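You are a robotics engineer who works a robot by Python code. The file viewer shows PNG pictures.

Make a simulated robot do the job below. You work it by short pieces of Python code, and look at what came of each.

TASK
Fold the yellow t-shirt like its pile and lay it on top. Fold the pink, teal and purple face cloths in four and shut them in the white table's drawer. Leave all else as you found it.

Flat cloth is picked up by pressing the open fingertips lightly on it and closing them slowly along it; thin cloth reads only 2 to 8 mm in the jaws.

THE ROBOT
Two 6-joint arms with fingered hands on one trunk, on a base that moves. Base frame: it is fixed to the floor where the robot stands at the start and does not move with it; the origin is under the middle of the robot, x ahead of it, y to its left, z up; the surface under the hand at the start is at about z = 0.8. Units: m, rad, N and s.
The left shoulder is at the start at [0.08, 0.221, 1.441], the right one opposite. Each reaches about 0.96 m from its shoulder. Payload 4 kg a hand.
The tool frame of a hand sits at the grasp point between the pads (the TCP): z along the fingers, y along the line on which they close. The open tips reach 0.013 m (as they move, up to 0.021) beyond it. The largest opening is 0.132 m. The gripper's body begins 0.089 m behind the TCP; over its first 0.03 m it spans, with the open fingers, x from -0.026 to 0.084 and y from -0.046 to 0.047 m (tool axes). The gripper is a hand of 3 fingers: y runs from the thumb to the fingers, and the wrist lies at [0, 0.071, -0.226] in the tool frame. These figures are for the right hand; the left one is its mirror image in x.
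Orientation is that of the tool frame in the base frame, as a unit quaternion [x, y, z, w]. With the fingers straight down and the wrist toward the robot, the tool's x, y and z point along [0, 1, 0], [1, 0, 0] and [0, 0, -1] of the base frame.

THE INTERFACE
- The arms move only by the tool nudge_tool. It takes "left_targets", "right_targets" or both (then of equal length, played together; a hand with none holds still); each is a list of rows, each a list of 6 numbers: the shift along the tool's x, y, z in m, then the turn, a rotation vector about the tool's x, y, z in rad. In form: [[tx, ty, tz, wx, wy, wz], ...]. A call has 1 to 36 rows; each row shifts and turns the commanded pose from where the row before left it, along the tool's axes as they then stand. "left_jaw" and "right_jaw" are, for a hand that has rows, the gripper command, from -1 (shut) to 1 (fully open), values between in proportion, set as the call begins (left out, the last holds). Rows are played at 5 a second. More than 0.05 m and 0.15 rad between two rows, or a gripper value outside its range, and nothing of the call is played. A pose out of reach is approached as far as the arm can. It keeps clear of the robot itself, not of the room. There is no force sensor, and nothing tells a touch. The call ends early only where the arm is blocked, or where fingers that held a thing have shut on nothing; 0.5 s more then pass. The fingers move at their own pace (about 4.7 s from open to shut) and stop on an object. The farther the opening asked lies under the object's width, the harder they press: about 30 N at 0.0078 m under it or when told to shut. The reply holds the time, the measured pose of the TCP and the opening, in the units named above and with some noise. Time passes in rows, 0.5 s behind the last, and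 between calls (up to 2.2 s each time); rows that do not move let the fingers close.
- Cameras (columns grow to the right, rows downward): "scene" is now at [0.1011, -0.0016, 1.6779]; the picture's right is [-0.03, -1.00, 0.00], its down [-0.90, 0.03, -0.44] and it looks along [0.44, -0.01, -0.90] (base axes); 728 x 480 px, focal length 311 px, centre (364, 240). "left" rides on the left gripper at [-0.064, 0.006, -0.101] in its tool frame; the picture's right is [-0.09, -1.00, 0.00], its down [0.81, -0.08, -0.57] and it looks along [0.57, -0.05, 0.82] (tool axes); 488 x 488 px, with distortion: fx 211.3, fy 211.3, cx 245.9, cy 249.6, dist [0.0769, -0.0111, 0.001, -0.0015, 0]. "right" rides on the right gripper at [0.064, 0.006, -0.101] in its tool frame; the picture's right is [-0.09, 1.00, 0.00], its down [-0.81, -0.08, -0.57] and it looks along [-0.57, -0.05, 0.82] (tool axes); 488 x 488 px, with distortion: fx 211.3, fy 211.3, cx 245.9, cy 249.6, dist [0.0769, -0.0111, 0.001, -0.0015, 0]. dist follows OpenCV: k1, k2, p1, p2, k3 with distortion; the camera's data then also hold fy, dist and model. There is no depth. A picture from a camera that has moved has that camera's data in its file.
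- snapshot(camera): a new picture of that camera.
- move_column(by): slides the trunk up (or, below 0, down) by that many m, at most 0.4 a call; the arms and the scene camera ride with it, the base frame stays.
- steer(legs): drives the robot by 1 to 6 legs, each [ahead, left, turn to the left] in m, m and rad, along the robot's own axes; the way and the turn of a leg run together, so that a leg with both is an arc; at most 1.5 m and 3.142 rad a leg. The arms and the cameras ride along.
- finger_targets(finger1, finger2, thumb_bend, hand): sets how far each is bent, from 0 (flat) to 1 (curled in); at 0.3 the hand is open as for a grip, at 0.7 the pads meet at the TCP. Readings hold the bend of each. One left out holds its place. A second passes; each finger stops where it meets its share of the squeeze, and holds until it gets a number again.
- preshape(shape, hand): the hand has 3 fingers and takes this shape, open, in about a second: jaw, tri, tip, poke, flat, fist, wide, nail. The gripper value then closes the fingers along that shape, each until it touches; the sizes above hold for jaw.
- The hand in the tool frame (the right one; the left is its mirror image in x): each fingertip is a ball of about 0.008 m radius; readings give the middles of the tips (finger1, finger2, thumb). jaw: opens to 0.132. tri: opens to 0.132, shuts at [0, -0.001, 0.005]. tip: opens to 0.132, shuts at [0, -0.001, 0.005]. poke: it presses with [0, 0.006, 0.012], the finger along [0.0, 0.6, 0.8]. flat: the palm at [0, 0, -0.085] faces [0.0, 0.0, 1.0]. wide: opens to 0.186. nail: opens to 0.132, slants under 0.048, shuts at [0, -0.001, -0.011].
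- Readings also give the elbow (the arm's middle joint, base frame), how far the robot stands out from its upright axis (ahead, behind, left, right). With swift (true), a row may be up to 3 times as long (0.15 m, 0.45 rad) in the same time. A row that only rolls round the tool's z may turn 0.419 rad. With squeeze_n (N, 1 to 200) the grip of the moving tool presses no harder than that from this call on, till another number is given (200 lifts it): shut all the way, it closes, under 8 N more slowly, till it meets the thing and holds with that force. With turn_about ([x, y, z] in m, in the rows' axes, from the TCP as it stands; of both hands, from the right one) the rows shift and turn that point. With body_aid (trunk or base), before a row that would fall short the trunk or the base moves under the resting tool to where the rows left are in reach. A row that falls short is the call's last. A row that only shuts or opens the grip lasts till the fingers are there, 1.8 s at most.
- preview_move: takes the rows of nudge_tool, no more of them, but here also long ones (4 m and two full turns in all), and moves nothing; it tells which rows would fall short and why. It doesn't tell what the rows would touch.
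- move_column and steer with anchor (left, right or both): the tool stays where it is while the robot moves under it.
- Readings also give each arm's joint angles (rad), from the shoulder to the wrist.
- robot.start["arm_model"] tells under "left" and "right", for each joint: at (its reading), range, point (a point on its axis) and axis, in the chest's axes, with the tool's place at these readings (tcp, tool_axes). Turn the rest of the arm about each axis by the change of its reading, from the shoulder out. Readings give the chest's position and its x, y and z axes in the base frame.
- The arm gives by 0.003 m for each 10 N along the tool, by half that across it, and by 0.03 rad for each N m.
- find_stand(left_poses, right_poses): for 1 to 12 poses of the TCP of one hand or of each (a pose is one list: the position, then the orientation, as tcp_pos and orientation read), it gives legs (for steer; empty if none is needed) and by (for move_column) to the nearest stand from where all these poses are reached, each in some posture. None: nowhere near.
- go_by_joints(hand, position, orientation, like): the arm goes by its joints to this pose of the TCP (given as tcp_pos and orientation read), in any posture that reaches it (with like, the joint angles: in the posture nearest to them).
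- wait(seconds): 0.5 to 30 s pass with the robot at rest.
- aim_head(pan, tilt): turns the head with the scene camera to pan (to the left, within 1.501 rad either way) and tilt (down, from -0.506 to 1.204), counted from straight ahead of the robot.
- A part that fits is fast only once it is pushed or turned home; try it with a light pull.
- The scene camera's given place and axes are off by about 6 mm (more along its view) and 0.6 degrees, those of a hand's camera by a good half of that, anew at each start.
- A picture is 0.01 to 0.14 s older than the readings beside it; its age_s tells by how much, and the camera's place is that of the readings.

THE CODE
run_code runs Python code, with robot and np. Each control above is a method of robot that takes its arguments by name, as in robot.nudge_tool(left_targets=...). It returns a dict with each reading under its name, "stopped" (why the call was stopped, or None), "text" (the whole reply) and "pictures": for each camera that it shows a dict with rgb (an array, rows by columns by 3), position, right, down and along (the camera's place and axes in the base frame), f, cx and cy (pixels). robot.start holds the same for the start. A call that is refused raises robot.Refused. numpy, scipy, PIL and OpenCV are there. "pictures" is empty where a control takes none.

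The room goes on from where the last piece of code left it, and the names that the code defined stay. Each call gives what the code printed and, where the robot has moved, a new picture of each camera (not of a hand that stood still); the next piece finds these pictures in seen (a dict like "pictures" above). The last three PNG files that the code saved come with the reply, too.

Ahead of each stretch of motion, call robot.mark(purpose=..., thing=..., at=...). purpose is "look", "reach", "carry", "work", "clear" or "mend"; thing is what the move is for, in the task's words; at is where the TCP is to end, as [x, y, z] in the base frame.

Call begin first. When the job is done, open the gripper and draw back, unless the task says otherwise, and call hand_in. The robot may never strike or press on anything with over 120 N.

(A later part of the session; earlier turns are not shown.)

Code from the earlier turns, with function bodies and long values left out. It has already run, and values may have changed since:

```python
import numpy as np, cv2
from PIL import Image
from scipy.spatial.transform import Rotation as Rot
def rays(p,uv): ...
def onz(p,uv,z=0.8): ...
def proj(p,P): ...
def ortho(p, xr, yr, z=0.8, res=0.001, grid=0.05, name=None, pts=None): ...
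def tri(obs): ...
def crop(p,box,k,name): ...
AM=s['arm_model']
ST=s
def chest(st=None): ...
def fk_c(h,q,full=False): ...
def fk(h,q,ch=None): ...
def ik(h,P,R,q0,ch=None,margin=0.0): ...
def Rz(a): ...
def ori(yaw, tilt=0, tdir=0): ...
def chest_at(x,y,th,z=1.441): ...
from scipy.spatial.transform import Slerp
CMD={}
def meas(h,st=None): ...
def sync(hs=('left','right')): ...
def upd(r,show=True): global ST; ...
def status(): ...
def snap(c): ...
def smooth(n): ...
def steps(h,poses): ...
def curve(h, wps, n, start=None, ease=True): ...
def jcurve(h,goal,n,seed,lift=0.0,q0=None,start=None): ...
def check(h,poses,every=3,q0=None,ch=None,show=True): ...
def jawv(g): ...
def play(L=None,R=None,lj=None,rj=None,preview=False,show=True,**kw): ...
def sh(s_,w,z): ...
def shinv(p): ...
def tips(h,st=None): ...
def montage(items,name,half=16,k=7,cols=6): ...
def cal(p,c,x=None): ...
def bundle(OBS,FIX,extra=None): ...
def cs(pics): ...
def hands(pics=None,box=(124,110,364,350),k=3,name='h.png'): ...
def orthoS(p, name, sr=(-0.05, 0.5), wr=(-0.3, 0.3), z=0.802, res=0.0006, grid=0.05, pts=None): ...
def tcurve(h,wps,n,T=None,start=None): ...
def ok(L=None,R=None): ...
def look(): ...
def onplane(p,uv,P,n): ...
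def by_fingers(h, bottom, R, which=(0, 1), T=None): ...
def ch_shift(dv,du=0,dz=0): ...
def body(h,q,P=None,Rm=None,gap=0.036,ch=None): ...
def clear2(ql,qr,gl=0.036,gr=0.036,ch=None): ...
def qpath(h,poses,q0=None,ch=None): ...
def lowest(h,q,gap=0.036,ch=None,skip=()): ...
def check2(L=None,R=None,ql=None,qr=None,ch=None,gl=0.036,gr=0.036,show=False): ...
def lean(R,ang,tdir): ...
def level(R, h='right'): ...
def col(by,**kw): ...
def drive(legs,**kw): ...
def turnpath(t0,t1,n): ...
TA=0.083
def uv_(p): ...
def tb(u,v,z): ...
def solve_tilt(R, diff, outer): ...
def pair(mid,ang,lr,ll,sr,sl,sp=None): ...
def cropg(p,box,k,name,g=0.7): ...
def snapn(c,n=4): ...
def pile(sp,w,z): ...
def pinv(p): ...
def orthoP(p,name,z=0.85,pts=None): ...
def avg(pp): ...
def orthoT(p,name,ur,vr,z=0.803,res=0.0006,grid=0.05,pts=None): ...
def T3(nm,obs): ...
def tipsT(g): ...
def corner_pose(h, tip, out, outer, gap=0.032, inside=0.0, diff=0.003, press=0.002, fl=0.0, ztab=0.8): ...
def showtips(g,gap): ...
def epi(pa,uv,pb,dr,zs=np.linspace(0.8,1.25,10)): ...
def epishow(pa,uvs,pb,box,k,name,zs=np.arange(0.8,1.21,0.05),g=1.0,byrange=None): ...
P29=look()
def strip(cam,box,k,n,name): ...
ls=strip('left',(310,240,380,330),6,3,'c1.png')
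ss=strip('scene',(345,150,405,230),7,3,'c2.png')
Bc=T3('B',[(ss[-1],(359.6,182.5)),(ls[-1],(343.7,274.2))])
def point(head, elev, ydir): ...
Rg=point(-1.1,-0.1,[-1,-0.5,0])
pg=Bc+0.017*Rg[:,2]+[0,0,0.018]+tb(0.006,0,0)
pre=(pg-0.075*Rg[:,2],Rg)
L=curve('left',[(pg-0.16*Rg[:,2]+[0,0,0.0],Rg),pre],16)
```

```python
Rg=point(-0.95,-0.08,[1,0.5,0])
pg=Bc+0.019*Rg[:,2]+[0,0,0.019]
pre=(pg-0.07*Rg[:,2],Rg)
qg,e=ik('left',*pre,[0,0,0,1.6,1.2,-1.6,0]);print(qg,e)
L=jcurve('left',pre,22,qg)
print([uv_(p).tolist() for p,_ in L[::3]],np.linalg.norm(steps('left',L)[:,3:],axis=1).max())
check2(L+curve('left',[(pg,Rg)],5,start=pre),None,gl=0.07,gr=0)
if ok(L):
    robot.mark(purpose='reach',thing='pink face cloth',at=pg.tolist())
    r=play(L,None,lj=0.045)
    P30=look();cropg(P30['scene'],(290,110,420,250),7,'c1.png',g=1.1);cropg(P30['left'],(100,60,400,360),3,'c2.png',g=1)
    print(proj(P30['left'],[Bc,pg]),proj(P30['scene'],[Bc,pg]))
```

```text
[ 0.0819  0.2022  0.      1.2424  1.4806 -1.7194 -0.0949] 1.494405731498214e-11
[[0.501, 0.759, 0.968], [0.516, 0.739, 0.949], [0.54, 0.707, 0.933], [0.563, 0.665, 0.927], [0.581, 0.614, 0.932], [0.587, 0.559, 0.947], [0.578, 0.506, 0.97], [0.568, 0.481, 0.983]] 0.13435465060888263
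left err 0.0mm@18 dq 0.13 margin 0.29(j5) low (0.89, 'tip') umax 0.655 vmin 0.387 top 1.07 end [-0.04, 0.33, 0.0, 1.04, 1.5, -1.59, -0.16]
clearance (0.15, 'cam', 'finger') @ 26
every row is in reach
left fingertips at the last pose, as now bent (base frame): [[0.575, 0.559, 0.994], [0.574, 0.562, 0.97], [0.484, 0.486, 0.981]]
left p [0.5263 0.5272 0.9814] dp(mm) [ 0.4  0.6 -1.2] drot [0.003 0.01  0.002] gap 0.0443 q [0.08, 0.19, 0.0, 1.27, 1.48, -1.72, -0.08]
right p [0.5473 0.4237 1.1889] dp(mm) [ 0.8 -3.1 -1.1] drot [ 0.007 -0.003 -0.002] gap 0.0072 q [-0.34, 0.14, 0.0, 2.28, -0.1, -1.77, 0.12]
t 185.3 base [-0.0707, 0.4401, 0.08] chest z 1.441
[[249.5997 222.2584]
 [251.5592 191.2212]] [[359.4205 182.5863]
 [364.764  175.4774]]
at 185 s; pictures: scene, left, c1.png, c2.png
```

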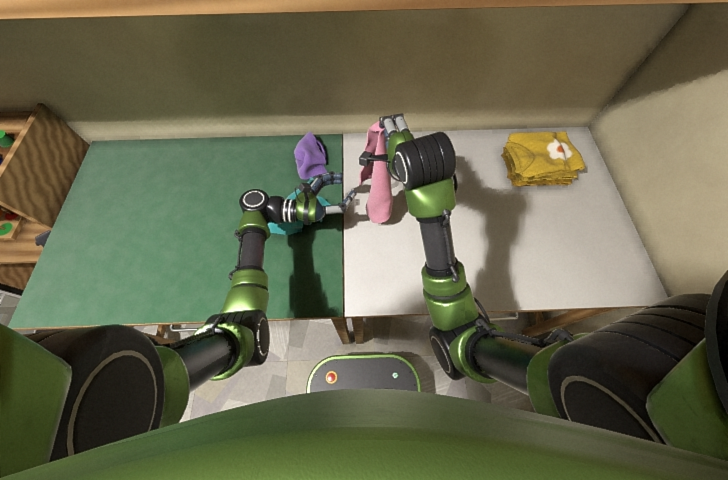

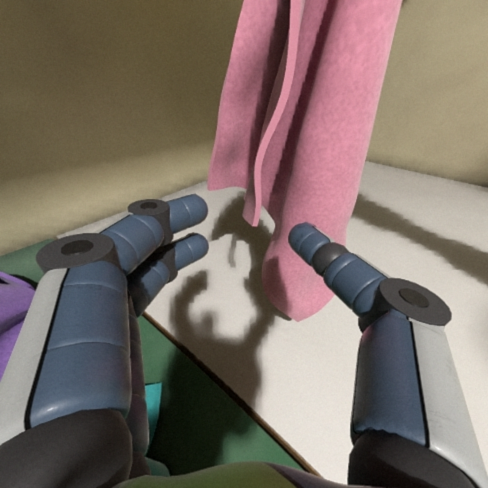

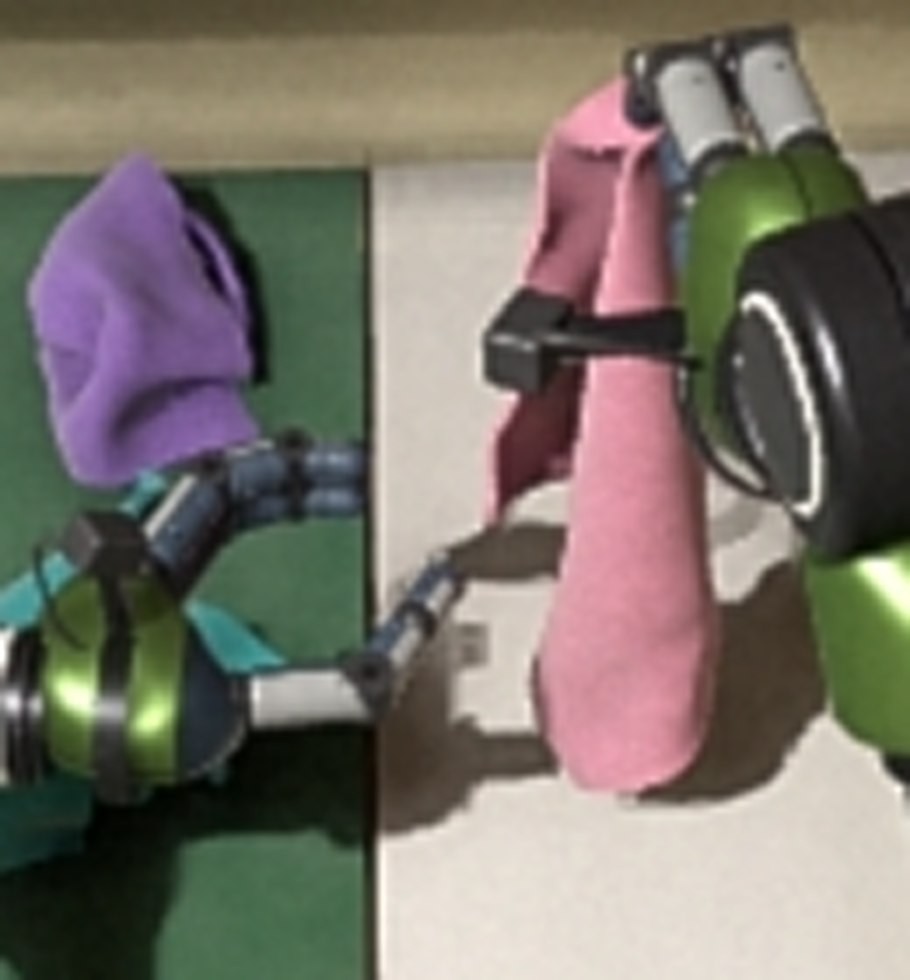

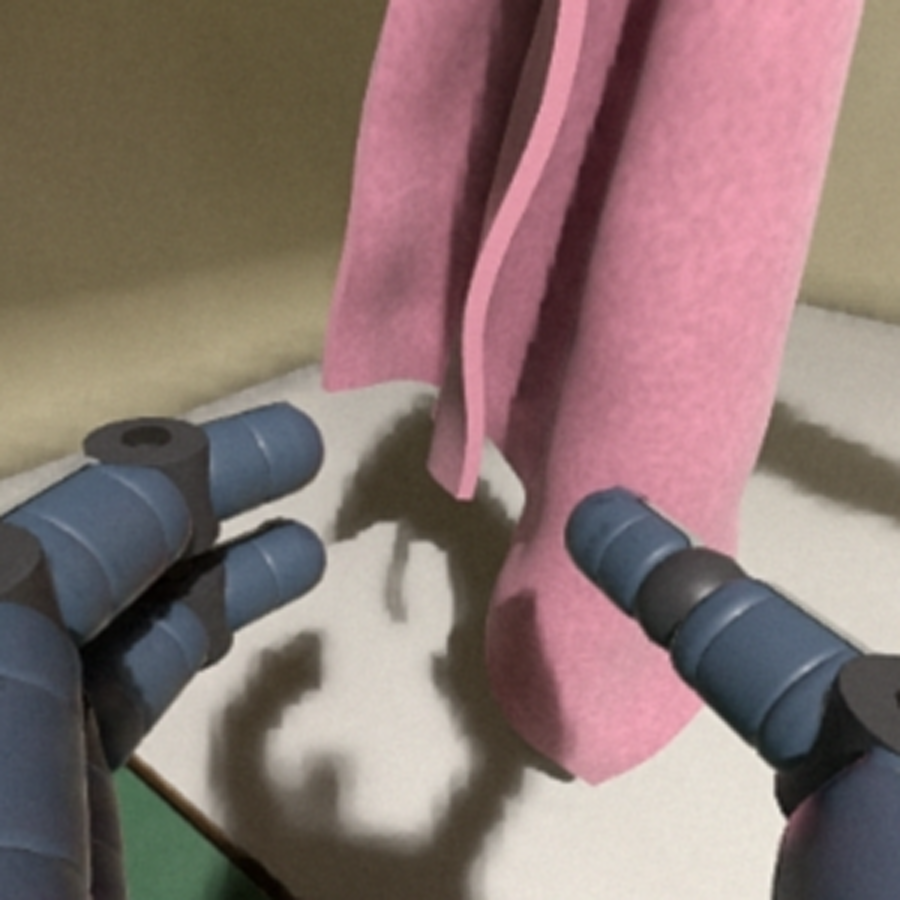

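```python
Bc=T3('B',[(P30['scene'],(359.7,183.8)),(P30['left'],(254.8,226))])
pg=Bc+0.018*Rg[:,2]+[0,0,0.02]+0.003*Rg[:,1]
L=curve('left',[(pg,Rg)],7)
r=play(L,None,show=False)
a=snap('left')
r=play([L[-1]]*5,None,lj=0)
P31=look();hands({'left':a,'right':P31['left']},box=(100,60,400,360))
```

```text
B [0.593 0.439 0.958] [[0.0, 0.3], [-0.6, -0.7]]
left p [0.5697 0.476  0.9756] dp(mm) [ 1.1  0.9 -1.2] drot [0.003 0.002 0.001] gap 0.0 q [-0.04, 0.31, 0.0, 1.08, 1.49, -1.6, -0.14]
right p [0.5473 0.4236 1.1889] dp(mm) [ 0.8 -3.2 -1.1] drot [ 0.007 -0.003 -0.002] gap 0.0072 q [-0.34, 0.14, 0.0, 2.28, -0.1, -1.77, 0.12]
t 190.6 base [-0.0707, 0.4401, 0.08] chest z 1.441
at 191 s; pictures: scene, left, h.png
```

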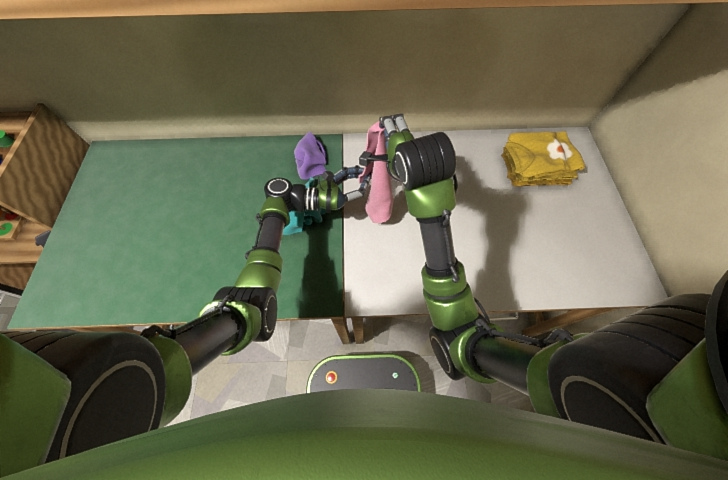

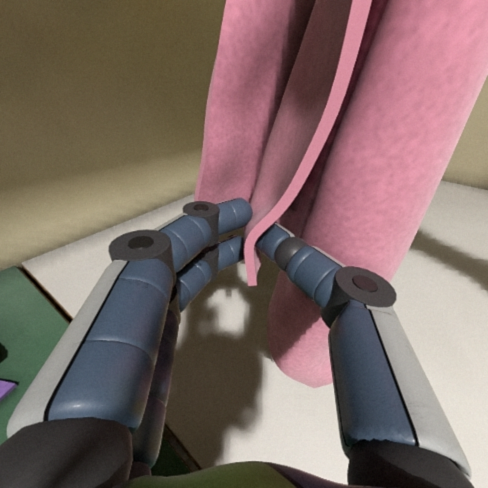

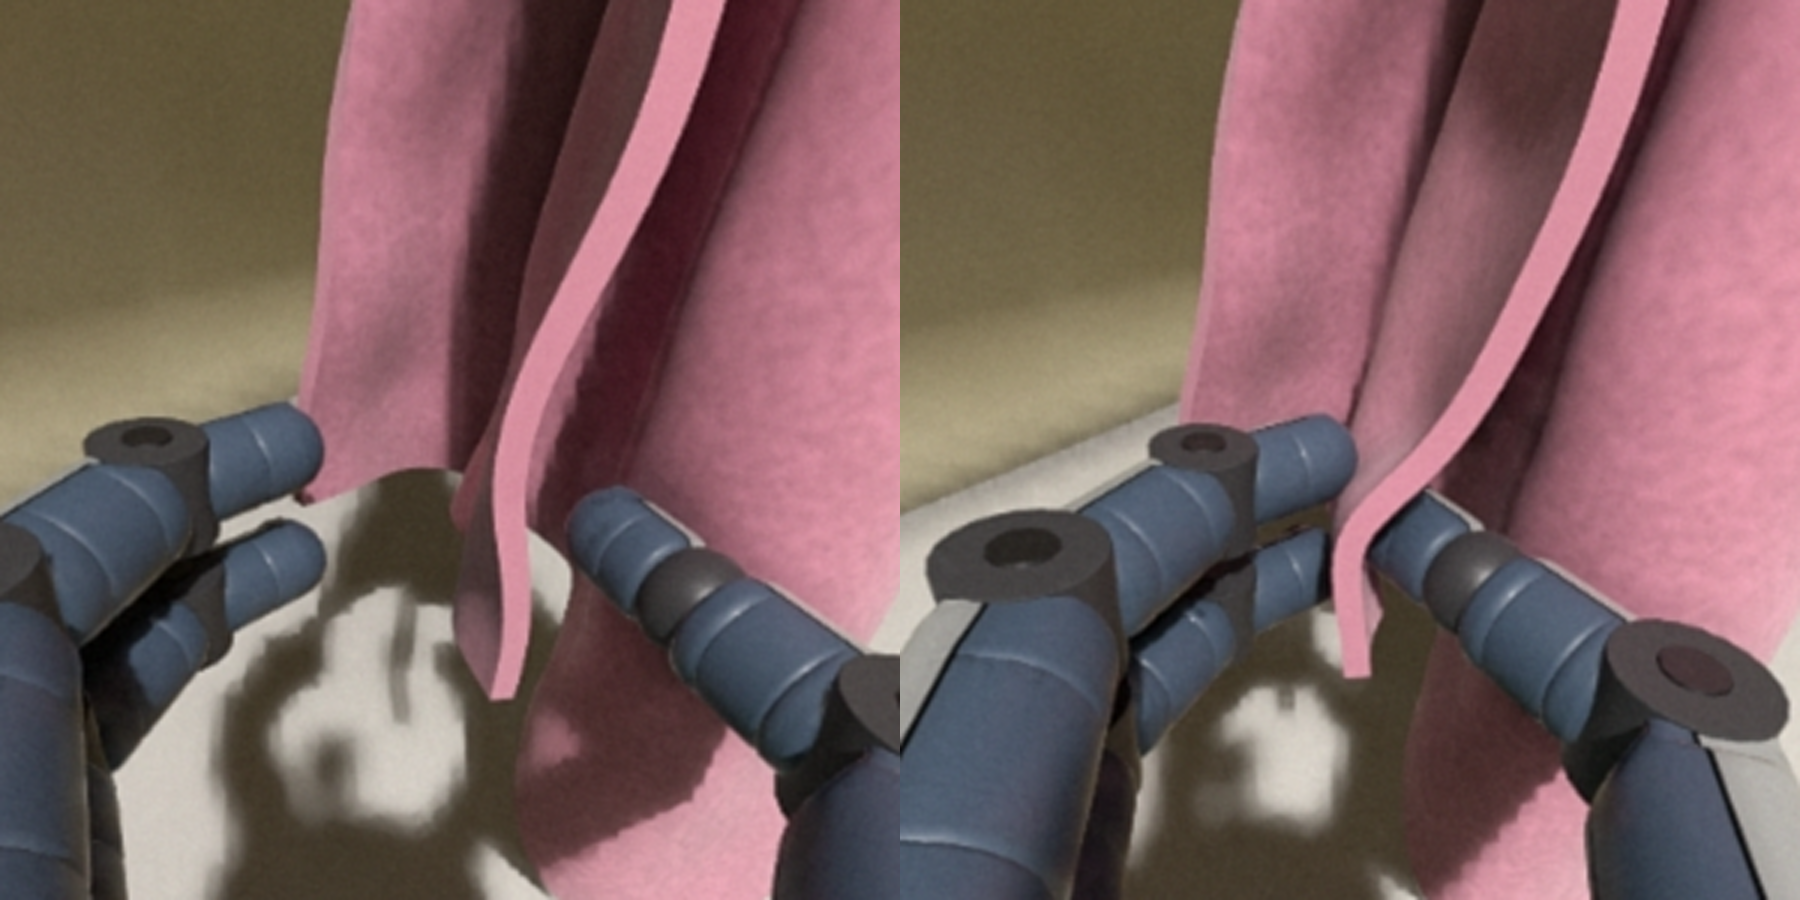

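```python
sync()
def fw(head,ln): return ori(TA+head,ln,TA+head)
pl,Rl=CMD['left'];pr,Rr=CMD['right'];print(np.linalg.norm(pl-pr),uv_(pl),uv_(pr))
def pairpath(keys,n,T=None):
    # keys: (left pose,right pose); the distance between the hands is interpolated apart from its direction
    ks=[(CMD['left'],CMD['right'])]+keys
    T=np.linspace(0,1,len(ks)) if T is None else np.r_[0,T]
    L=tcurve('left',[k[0] for k in keys],n,T=T[1:]);R=tcurve('right',[k[1] for k in keys],n,T=T[1:])
    d=np.interp(np.clip(smooth(n),0,1),T,[np.linalg.norm(k[0][0]-k[1][0]) for k in ks]);Lo=[];Ro=[]
    for (a,A),(b,B),di in zip(L,R,d):
        m=(a+b)/2;e=(a-b)/np.linalg.norm(a-b);Lo.append((m+e*di/2,A));Ro.append((m-e*di/2,B))
    return Lo,Ro
Rmid=Slerp([0,1],Rot.from_matrix(np.array([Rl,fw(-0.25,1.25)])))(0.5).as_matrix()
keys=[((tb(0.55,0.43,1.05),Rmid),(tb(0.52,0.27,1.175),fw(0.25,1.33))),((tb(0.45,0.29,1.115),fw(-0.25,1.25)),(tb(0.45,0.075,1.115),fw(0.3,1.3)))]
L,R=pairpath(keys,20)
check2(L,R,gl=0,gr=0,show=True)
if ok(L,R):
    robot.mark(purpose='work',thing='pink face cloth',at=R[-1][0].tolist())
    r=play(L,R)
    P32=look();cropg(P32['scene'],(370,140,560,320),5,'c1.png',g=1.1)
```

```text
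0.2207813624380464 [0.607 0.427 0.976] [0.581 0.377 1.189]
left err 0.0mm@12 dq 0.14 margin 0.23(j5) low (0.941, 'wrist') umax 0.627 vmin 0.232 top 1.11 end [-0.99, 0.17, 0.0, 2.05, -0.37, -1.78, 0.59]
right err 0.0mm@14 dq 0.10 margin 0.09(j3) low (1.004, 'fore') umax 0.596 vmin -0.042 top 1.25 end [0.78, -0.09, 0.0, 2.31, 0.55, -1.87, -0.82]
clearance (0.105, 'cam', 'cam') @ 19
0 [-0.04  0.32  0.    1.07  1.48 -1.59 -0.14] [-0.33  0.15  0.    2.27 -0.1  -1.77  0.12] (0.15, 'cam', 'finger')
3 [-0.05  0.22  0.    1.36  1.29 -1.55 -0.03] [-0.27  0.11  0.    2.34 -0.04 -1.8   0.05] (0.146, 'cam', 'finger')
6 [-0.1   0.12  0.    1.67  1.03 -1.53  0.09] [-0.14  0.04  0.    2.42  0.05 -1.82 -0.05] (0.141, 'cam', 'cam')
9 [-0.2   0.05  0.    1.93  0.74 -1.55  0.2 ] [ 0.02 -0.04  0.    2.46  0.17 -1.81 -0.19] (0.128, 'cam', 'cam')
12 [-0.41  0.01  0.    2.11  0.38 -1.58  0.33] [ 0.25 -0.1   0.    2.48  0.3  -1.81 -0.36] (0.121, 'cam', 'cam')
15 [-0.72  0.05  0.    2.15 -0.03 -1.66  0.49] [ 0.54 -0.12  0.    2.42  0.45 -1.83 -0.61] (0.112, 'cam', 'cam')
18 [-0.98  0.16  0.    2.06 -0.35 -1.77  0.58] [ 0.77 -0.09  0.    2.32  0.54 -1.87 -0.81] (0.106, 'cam', 'cam')
every row is in reach
left fingertips at the last pose, as now bent (base frame): [[0.43, 0.313, 1.12], [0.434, 0.337, 1.12], [0.426, 0.326, 1.105]]
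right fingertips at the last pose, as now bent (base frame): [[0.439, 0.125, 1.112], [0.447, 0.102, 1.113], [0.439, 0.111, 1.1]]
left p [0.4246 0.3259 1.1161] dp(mm) [ 0.2 -0.4  1.1] drot [-0.005  0.005  0.001] gap 0.0 q [-1.0, 0.16, 0.0, 2.06, -0.37, -1.78, 0.59]
right p [0.4413 0.1127 1.1156] dp(mm) [-0.9  0.7  0.6] drot [-0.002  0.002  0.002] gap 0.0072 q [0.78, -0.09, 0.0, 2.33, 0.55, -1.88, -0.82]
t 196.4 base [-0.0707, 0.4401, 0.08] chest z 1.441
at 197 s; pictures: scene, right, left, c1.png
```

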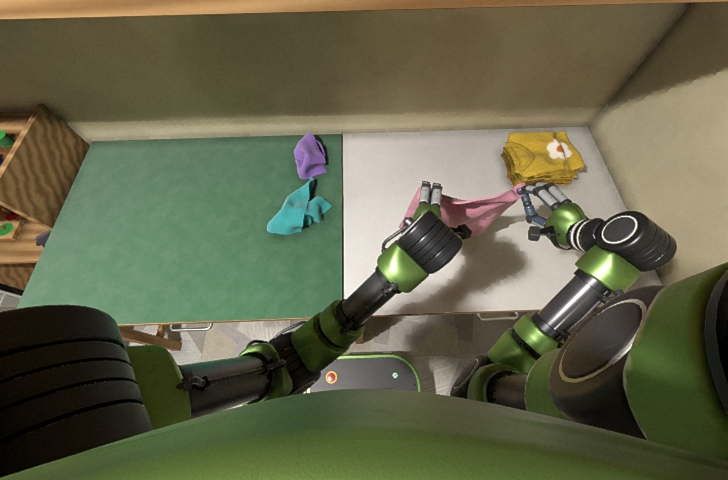

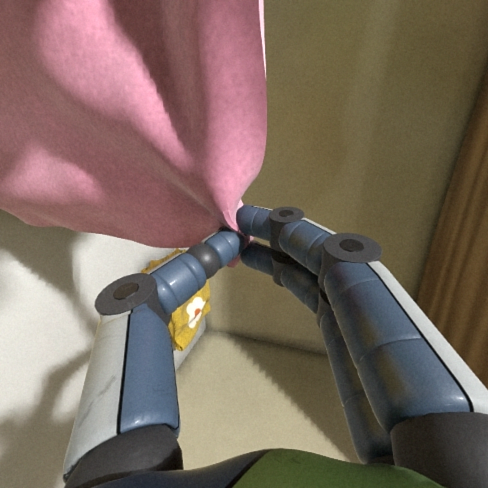

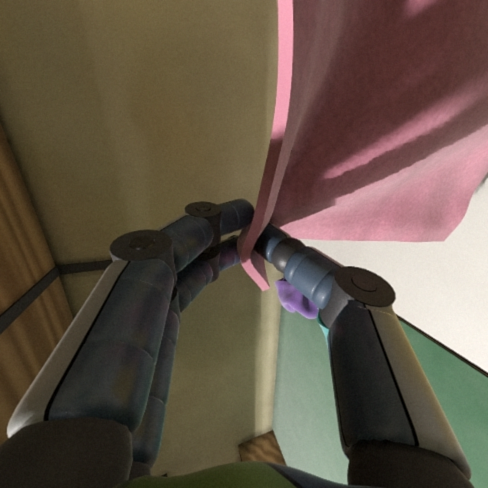

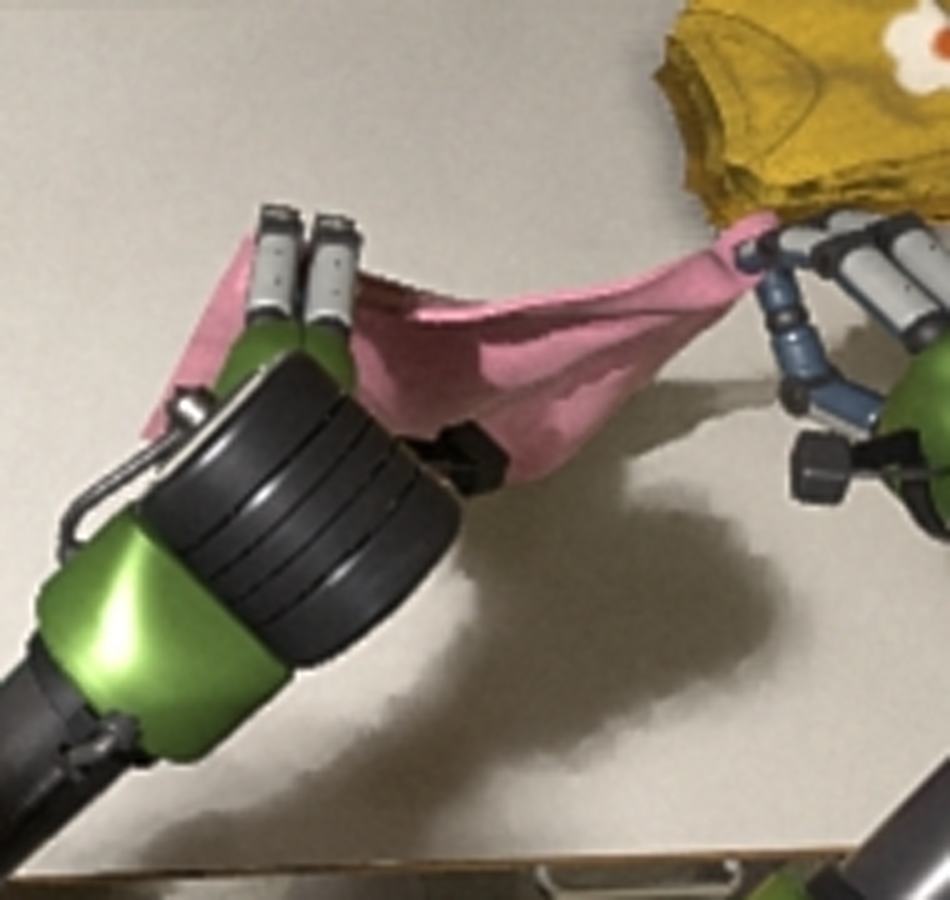

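```python
C1=T3('bottom left',[(P32['left'],(446,240)),(P32['scene'],(398.3,226.5))])
robot.mark(purpose='work',thing='pink face cloth',at=CMD['right'][0].tolist())
r=drive([[-0.05,-0.26,0.0]],anchor='both')
P33=look();cropg(P33['scene'],(250,120,480,320),5,'c1.png',g=1.1)
```

```text
bottom left [0.493 0.328 0.878] [[-4.2, -0.5], [0.1, 1.1]]
left p [0.4242 0.3269 1.1156] dp(mm) [ 0.2 -0.4  1.1] drot [-0.005  0.005  0.001] gap 0.0 q [-0.26, -0.14, 0.0, 2.4, 0.0, -1.72, 0.01]
right p [0.4404 0.1145 1.116 ] dp(mm) [-0.9  0.7  0.6] drot [-0.002  0.002  0.002] gap 0.0072 q [-0.2, -0.18, 0.0, 2.41, 0.06, -1.64, -0.09]
t 202.8 base [-0.096, 0.1829, 0.081] chest z 1.441
at 203 s; pictures: scene, c1.png
```

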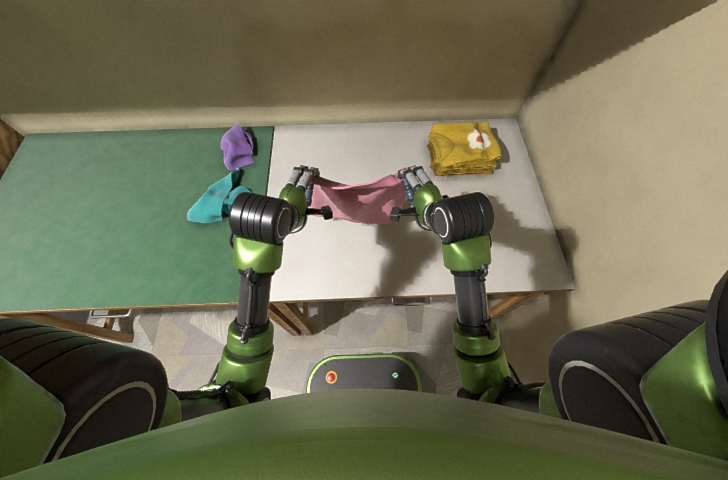

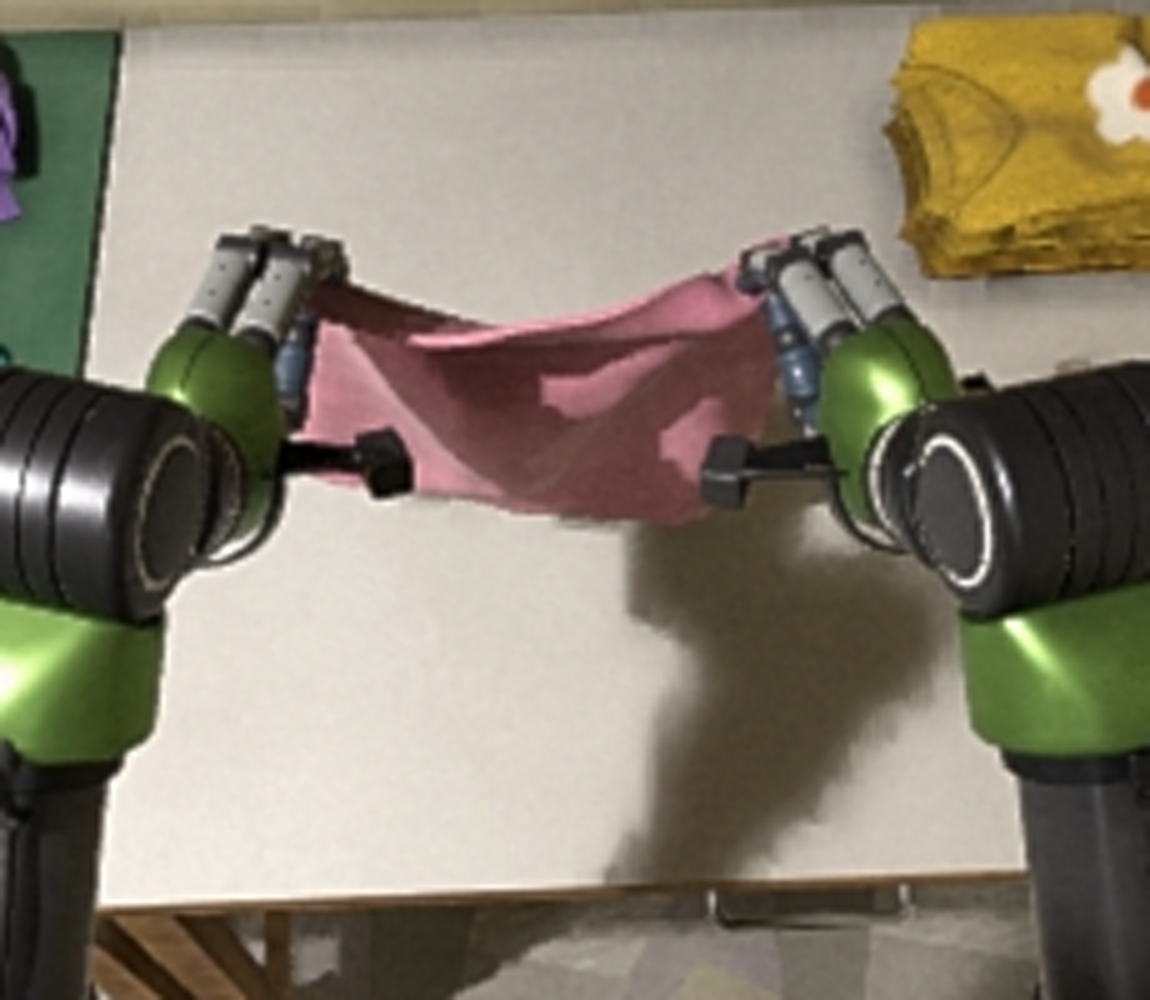

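```python
status()
P34=look()
Image.fromarray(P34['scene']['rgb']).resize((1456,960),Image.LANCZOS).save('s.png')
hands(P34,(0,0,488,488),2,'h.png')
```

```text
left p [0.4242 0.3269 1.1156] dp(mm) [ 0.2 -0.4  1.1] drot [-0.005  0.005  0.001] gap 0.0 q [-0.26, -0.14, 0.0, 2.4, 0.0, -1.72, 0.01]
right p [0.4404 0.1145 1.116 ] dp(mm) [-0.9  0.7  0.6] drot [-0.002  0.002  0.002] gap 0.0072 q [-0.2, -0.18, 0.0, 2.41, 0.06, -1.64, -0.09]
t 202.8 base [-0.096, 0.1829, 0.081] chest z 1.441
at 204 s; pictures: s.png, h.png
```

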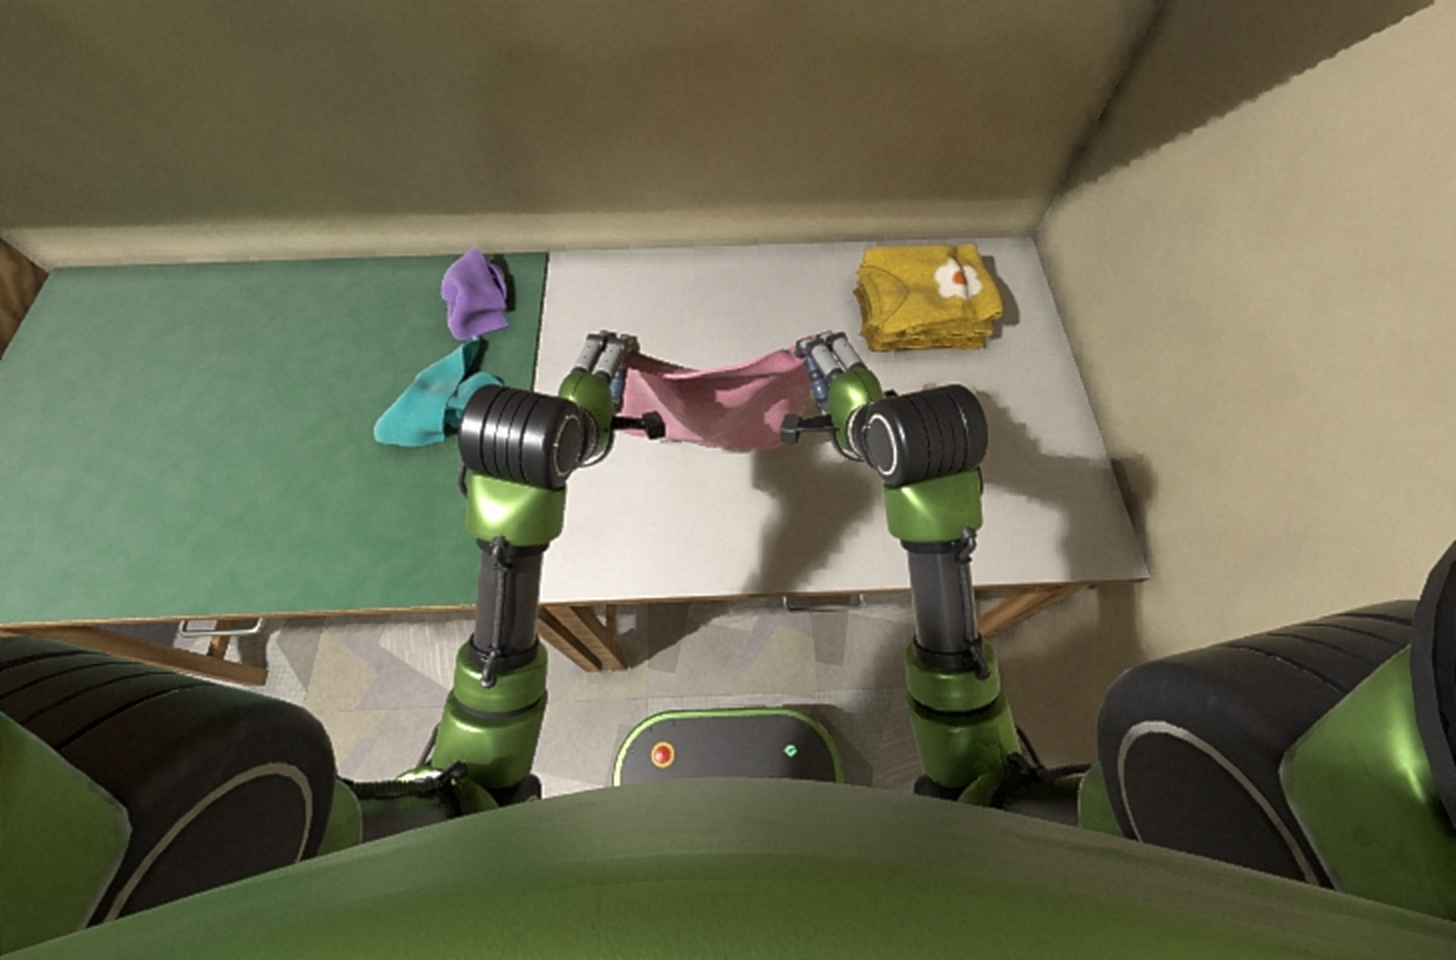

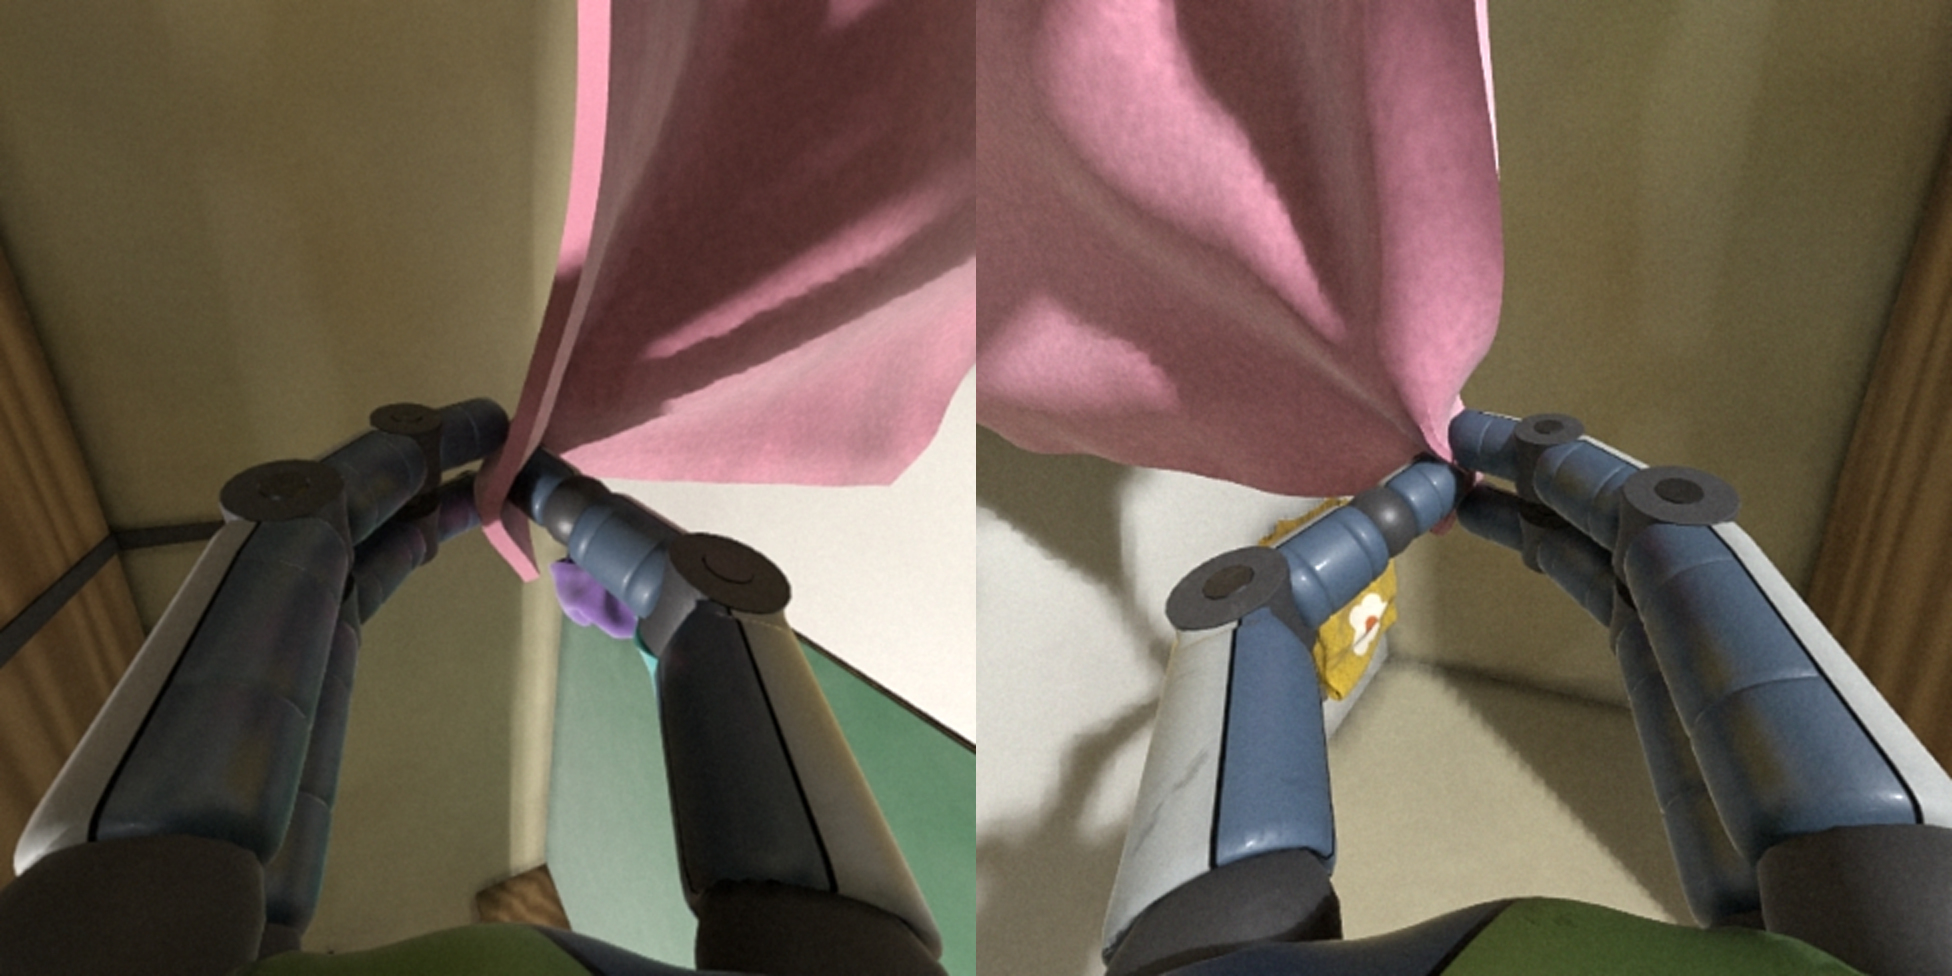

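```python
def pk(u,z,ln,vm=0.1825,d=0.228,hl=-0.25,hr=0.3,dl=0.0): return ((tb(u,vm+d/2,z),fw(hl,ln)),(tb(u+dl,vm-d/2,z),fw(hr,ln)))
for u,z,ln in [(0.40,1.06,1.0),(0.42,1.06,1.0),(0.42,1.06,1.1),(0.42,1.06,0.9),(0.44,1.06,1.1),(0.40,1.06,0.85)]:
    k=pk(u,z,ln)
    print(u,z,ln,[ (np.round(q,2).tolist(),round(e,4)) for q,e in (ik(h,*g,ST[h+'_joint angles']) for h,g in zip(('left','right'),k))])
print(np.array(AM['left']['range']))
keys=[pk(0.435,1.065,1.1),pk(0.49,1.0,1.05),pk(0.57,0.935,0.95),pk(0.645,0.895,0.85)]
L,R=pairpath(keys,20,[0.2,0.47,0.75,1]);check2(L,R,gl=0,gr=0.007);ok(L,R)
```

```text
0.4 1.06 1.0 [([-0.29, -0.18, 0.0, 2.39, -0.01, -1.92, 0.04], np.float64(0.0)), ([-0.21, -0.18, 0.0, 2.39, 0.03, -1.92, -0.08], np.float64(0.0))]
0.42 1.06 1.0 [([-0.27, -0.12, 0.0, 2.34, -0.01, -1.92, 0.02], np.float64(0.0)), ([-0.2, -0.13, 0.0, 2.34, 0.04, -1.92, -0.09], np.float64(0.0))]
0.42 1.06 1.1 [([-0.27, -0.2, 0.0, 2.36, -0.01, -1.76, 0.02], np.float64(0.0)), ([-0.19, -0.2, 0.0, 2.36, 0.05, -1.76, -0.1], np.float64(0.0))]
0.42 1.06 0.9 [([-0.27, -0.08, 0.0, 2.32, -0.0, -2.01, 0.02], np.float64(0.0102)), ([-0.2, -0.08, 0.0, 2.32, 0.02, -2.01, -0.09], np.float64(0.0103))]
0.44 1.06 1.1 [([-0.25, -0.14, 0.0, 2.31, -0.0, -1.77, 0.01], np.float64(0.0)), ([-0.18, -0.14, 0.0, 2.31, 0.05, -1.77, -0.11], np.float64(0.0))]
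0.4 1.06 0.85 [([-0.28, -0.13, 0.0, 2.35, -0.01, -2.01, 0.04], np.float64(0.0225)), ([-0.22, -0.14, 0.0, 2.35, 0.02, -2.01, -0.08], np.float64(0.0225))]
[[-1.8675  1.8675]
 [-1.1519  2.1642]
 [ 0.      0.    ]
 [ 0.0349  2.5656]
 [-2.8623  2.8623]
 [-2.0071  2.0071]
 [-3.002   3.002 ]]
left err 0.0mm@3 dq 0.11 margin 0.18(j3) low (0.878, 'tip') umax 0.665 vmin 0.233 top 1.16 end [-0.15, 0.43, 0.0, 1.19, 0.01, -1.47, -0.09]
right err 0.0mm@19 dq 0.11 margin 0.17(j3) low (0.875, 'tip') umax 0.667 vmin -0.100 top 1.16 end [-0.12, 0.44, 0.0, 1.18, 0.03, -1.47, -0.18]
clearance (0.105, 'cam', 'cam') @ 0
every row is in reach
left fingertips at the last pose, as now bent (base frame): [[0.624, 0.333, 0.896], [0.628, 0.356, 0.896], [0.616, 0.346, 0.888]]
right fingertips at the last pose, as now bent (base frame): [[0.631, 0.132, 0.891], [0.64, 0.109, 0.892], [0.627, 0.117, 0.882]]
at 204 s; pictures: scene
```

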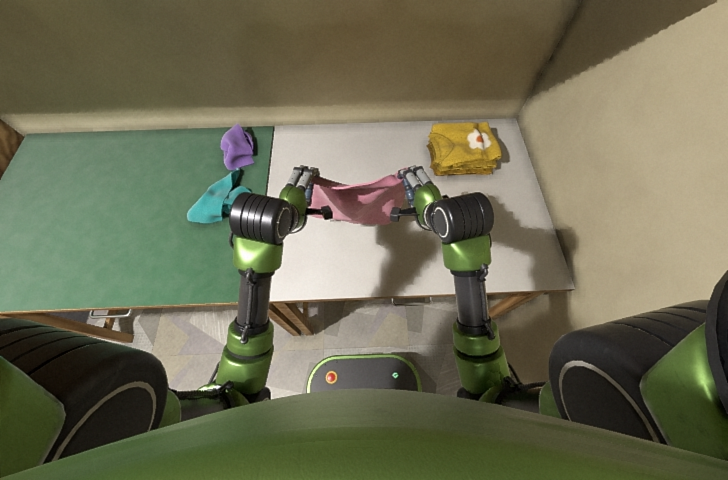

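```python
keys=[pk(0.41,1.07,1.05),pk(0.46,1.005,1.0),pk(0.54,0.94,0.92),pk(0.625,0.895,0.85)]
L,R=pairpath(keys,22,[0.24,0.5,0.76,1]);check2(L,R,gl=0,gr=0.007)
robot.mark(purpose='work',thing='pink face cloth',at=keys[-1][1][0].tolist())
r=play(L,R)
P35=look()
cropg(P35['scene'],(240,130,480,290),5,'s.png',0.9)
hands(P35,(0,0,488,488),2,'h.png')
orthoT(P35['scene'],'o.png',(0.3,0.75),(-0.05,0.45))
```

```text
left err 0.0mm@21 dq 0.10 margin 0.13(j5) low (0.878, 'tip') umax 0.645 vmin 0.233 top 1.16 end [-0.16, 0.37, 0.0, 1.28, 0.01, -1.5, -0.09]
right err 0.0mm@1 dq 0.10 margin 0.13(j5) low (0.875, 'tip') umax 0.647 vmin -0.100 top 1.16 end [-0.13, 0.38, 0.0, 1.27, 0.03, -1.5, -0.18]
clearance (0.105, 'cam', 'cam') @ 0
left p [0.597 0.344 0.895] dp(mm) [-1.3 -3.3  0. ] drot [-0.002  0.003 -0.003] gap 0.0 q [-0.16, 0.35, 0.0, 1.32, 0.02, -1.52, -0.08]
right p [0.6153 0.1209 0.8952] dp(mm) [-1.9  0.8  0.2] drot [-0.001  0.    -0.001] gap 0.0072 q [-0.13, 0.35, 0.0, 1.32, 0.02, -1.52, -0.18]
t 208.4 base [-0.096, 0.183, 0.081] chest z 1.441
at 208 s; pictures: scene, right, left, s.png, h.png, o.png
```

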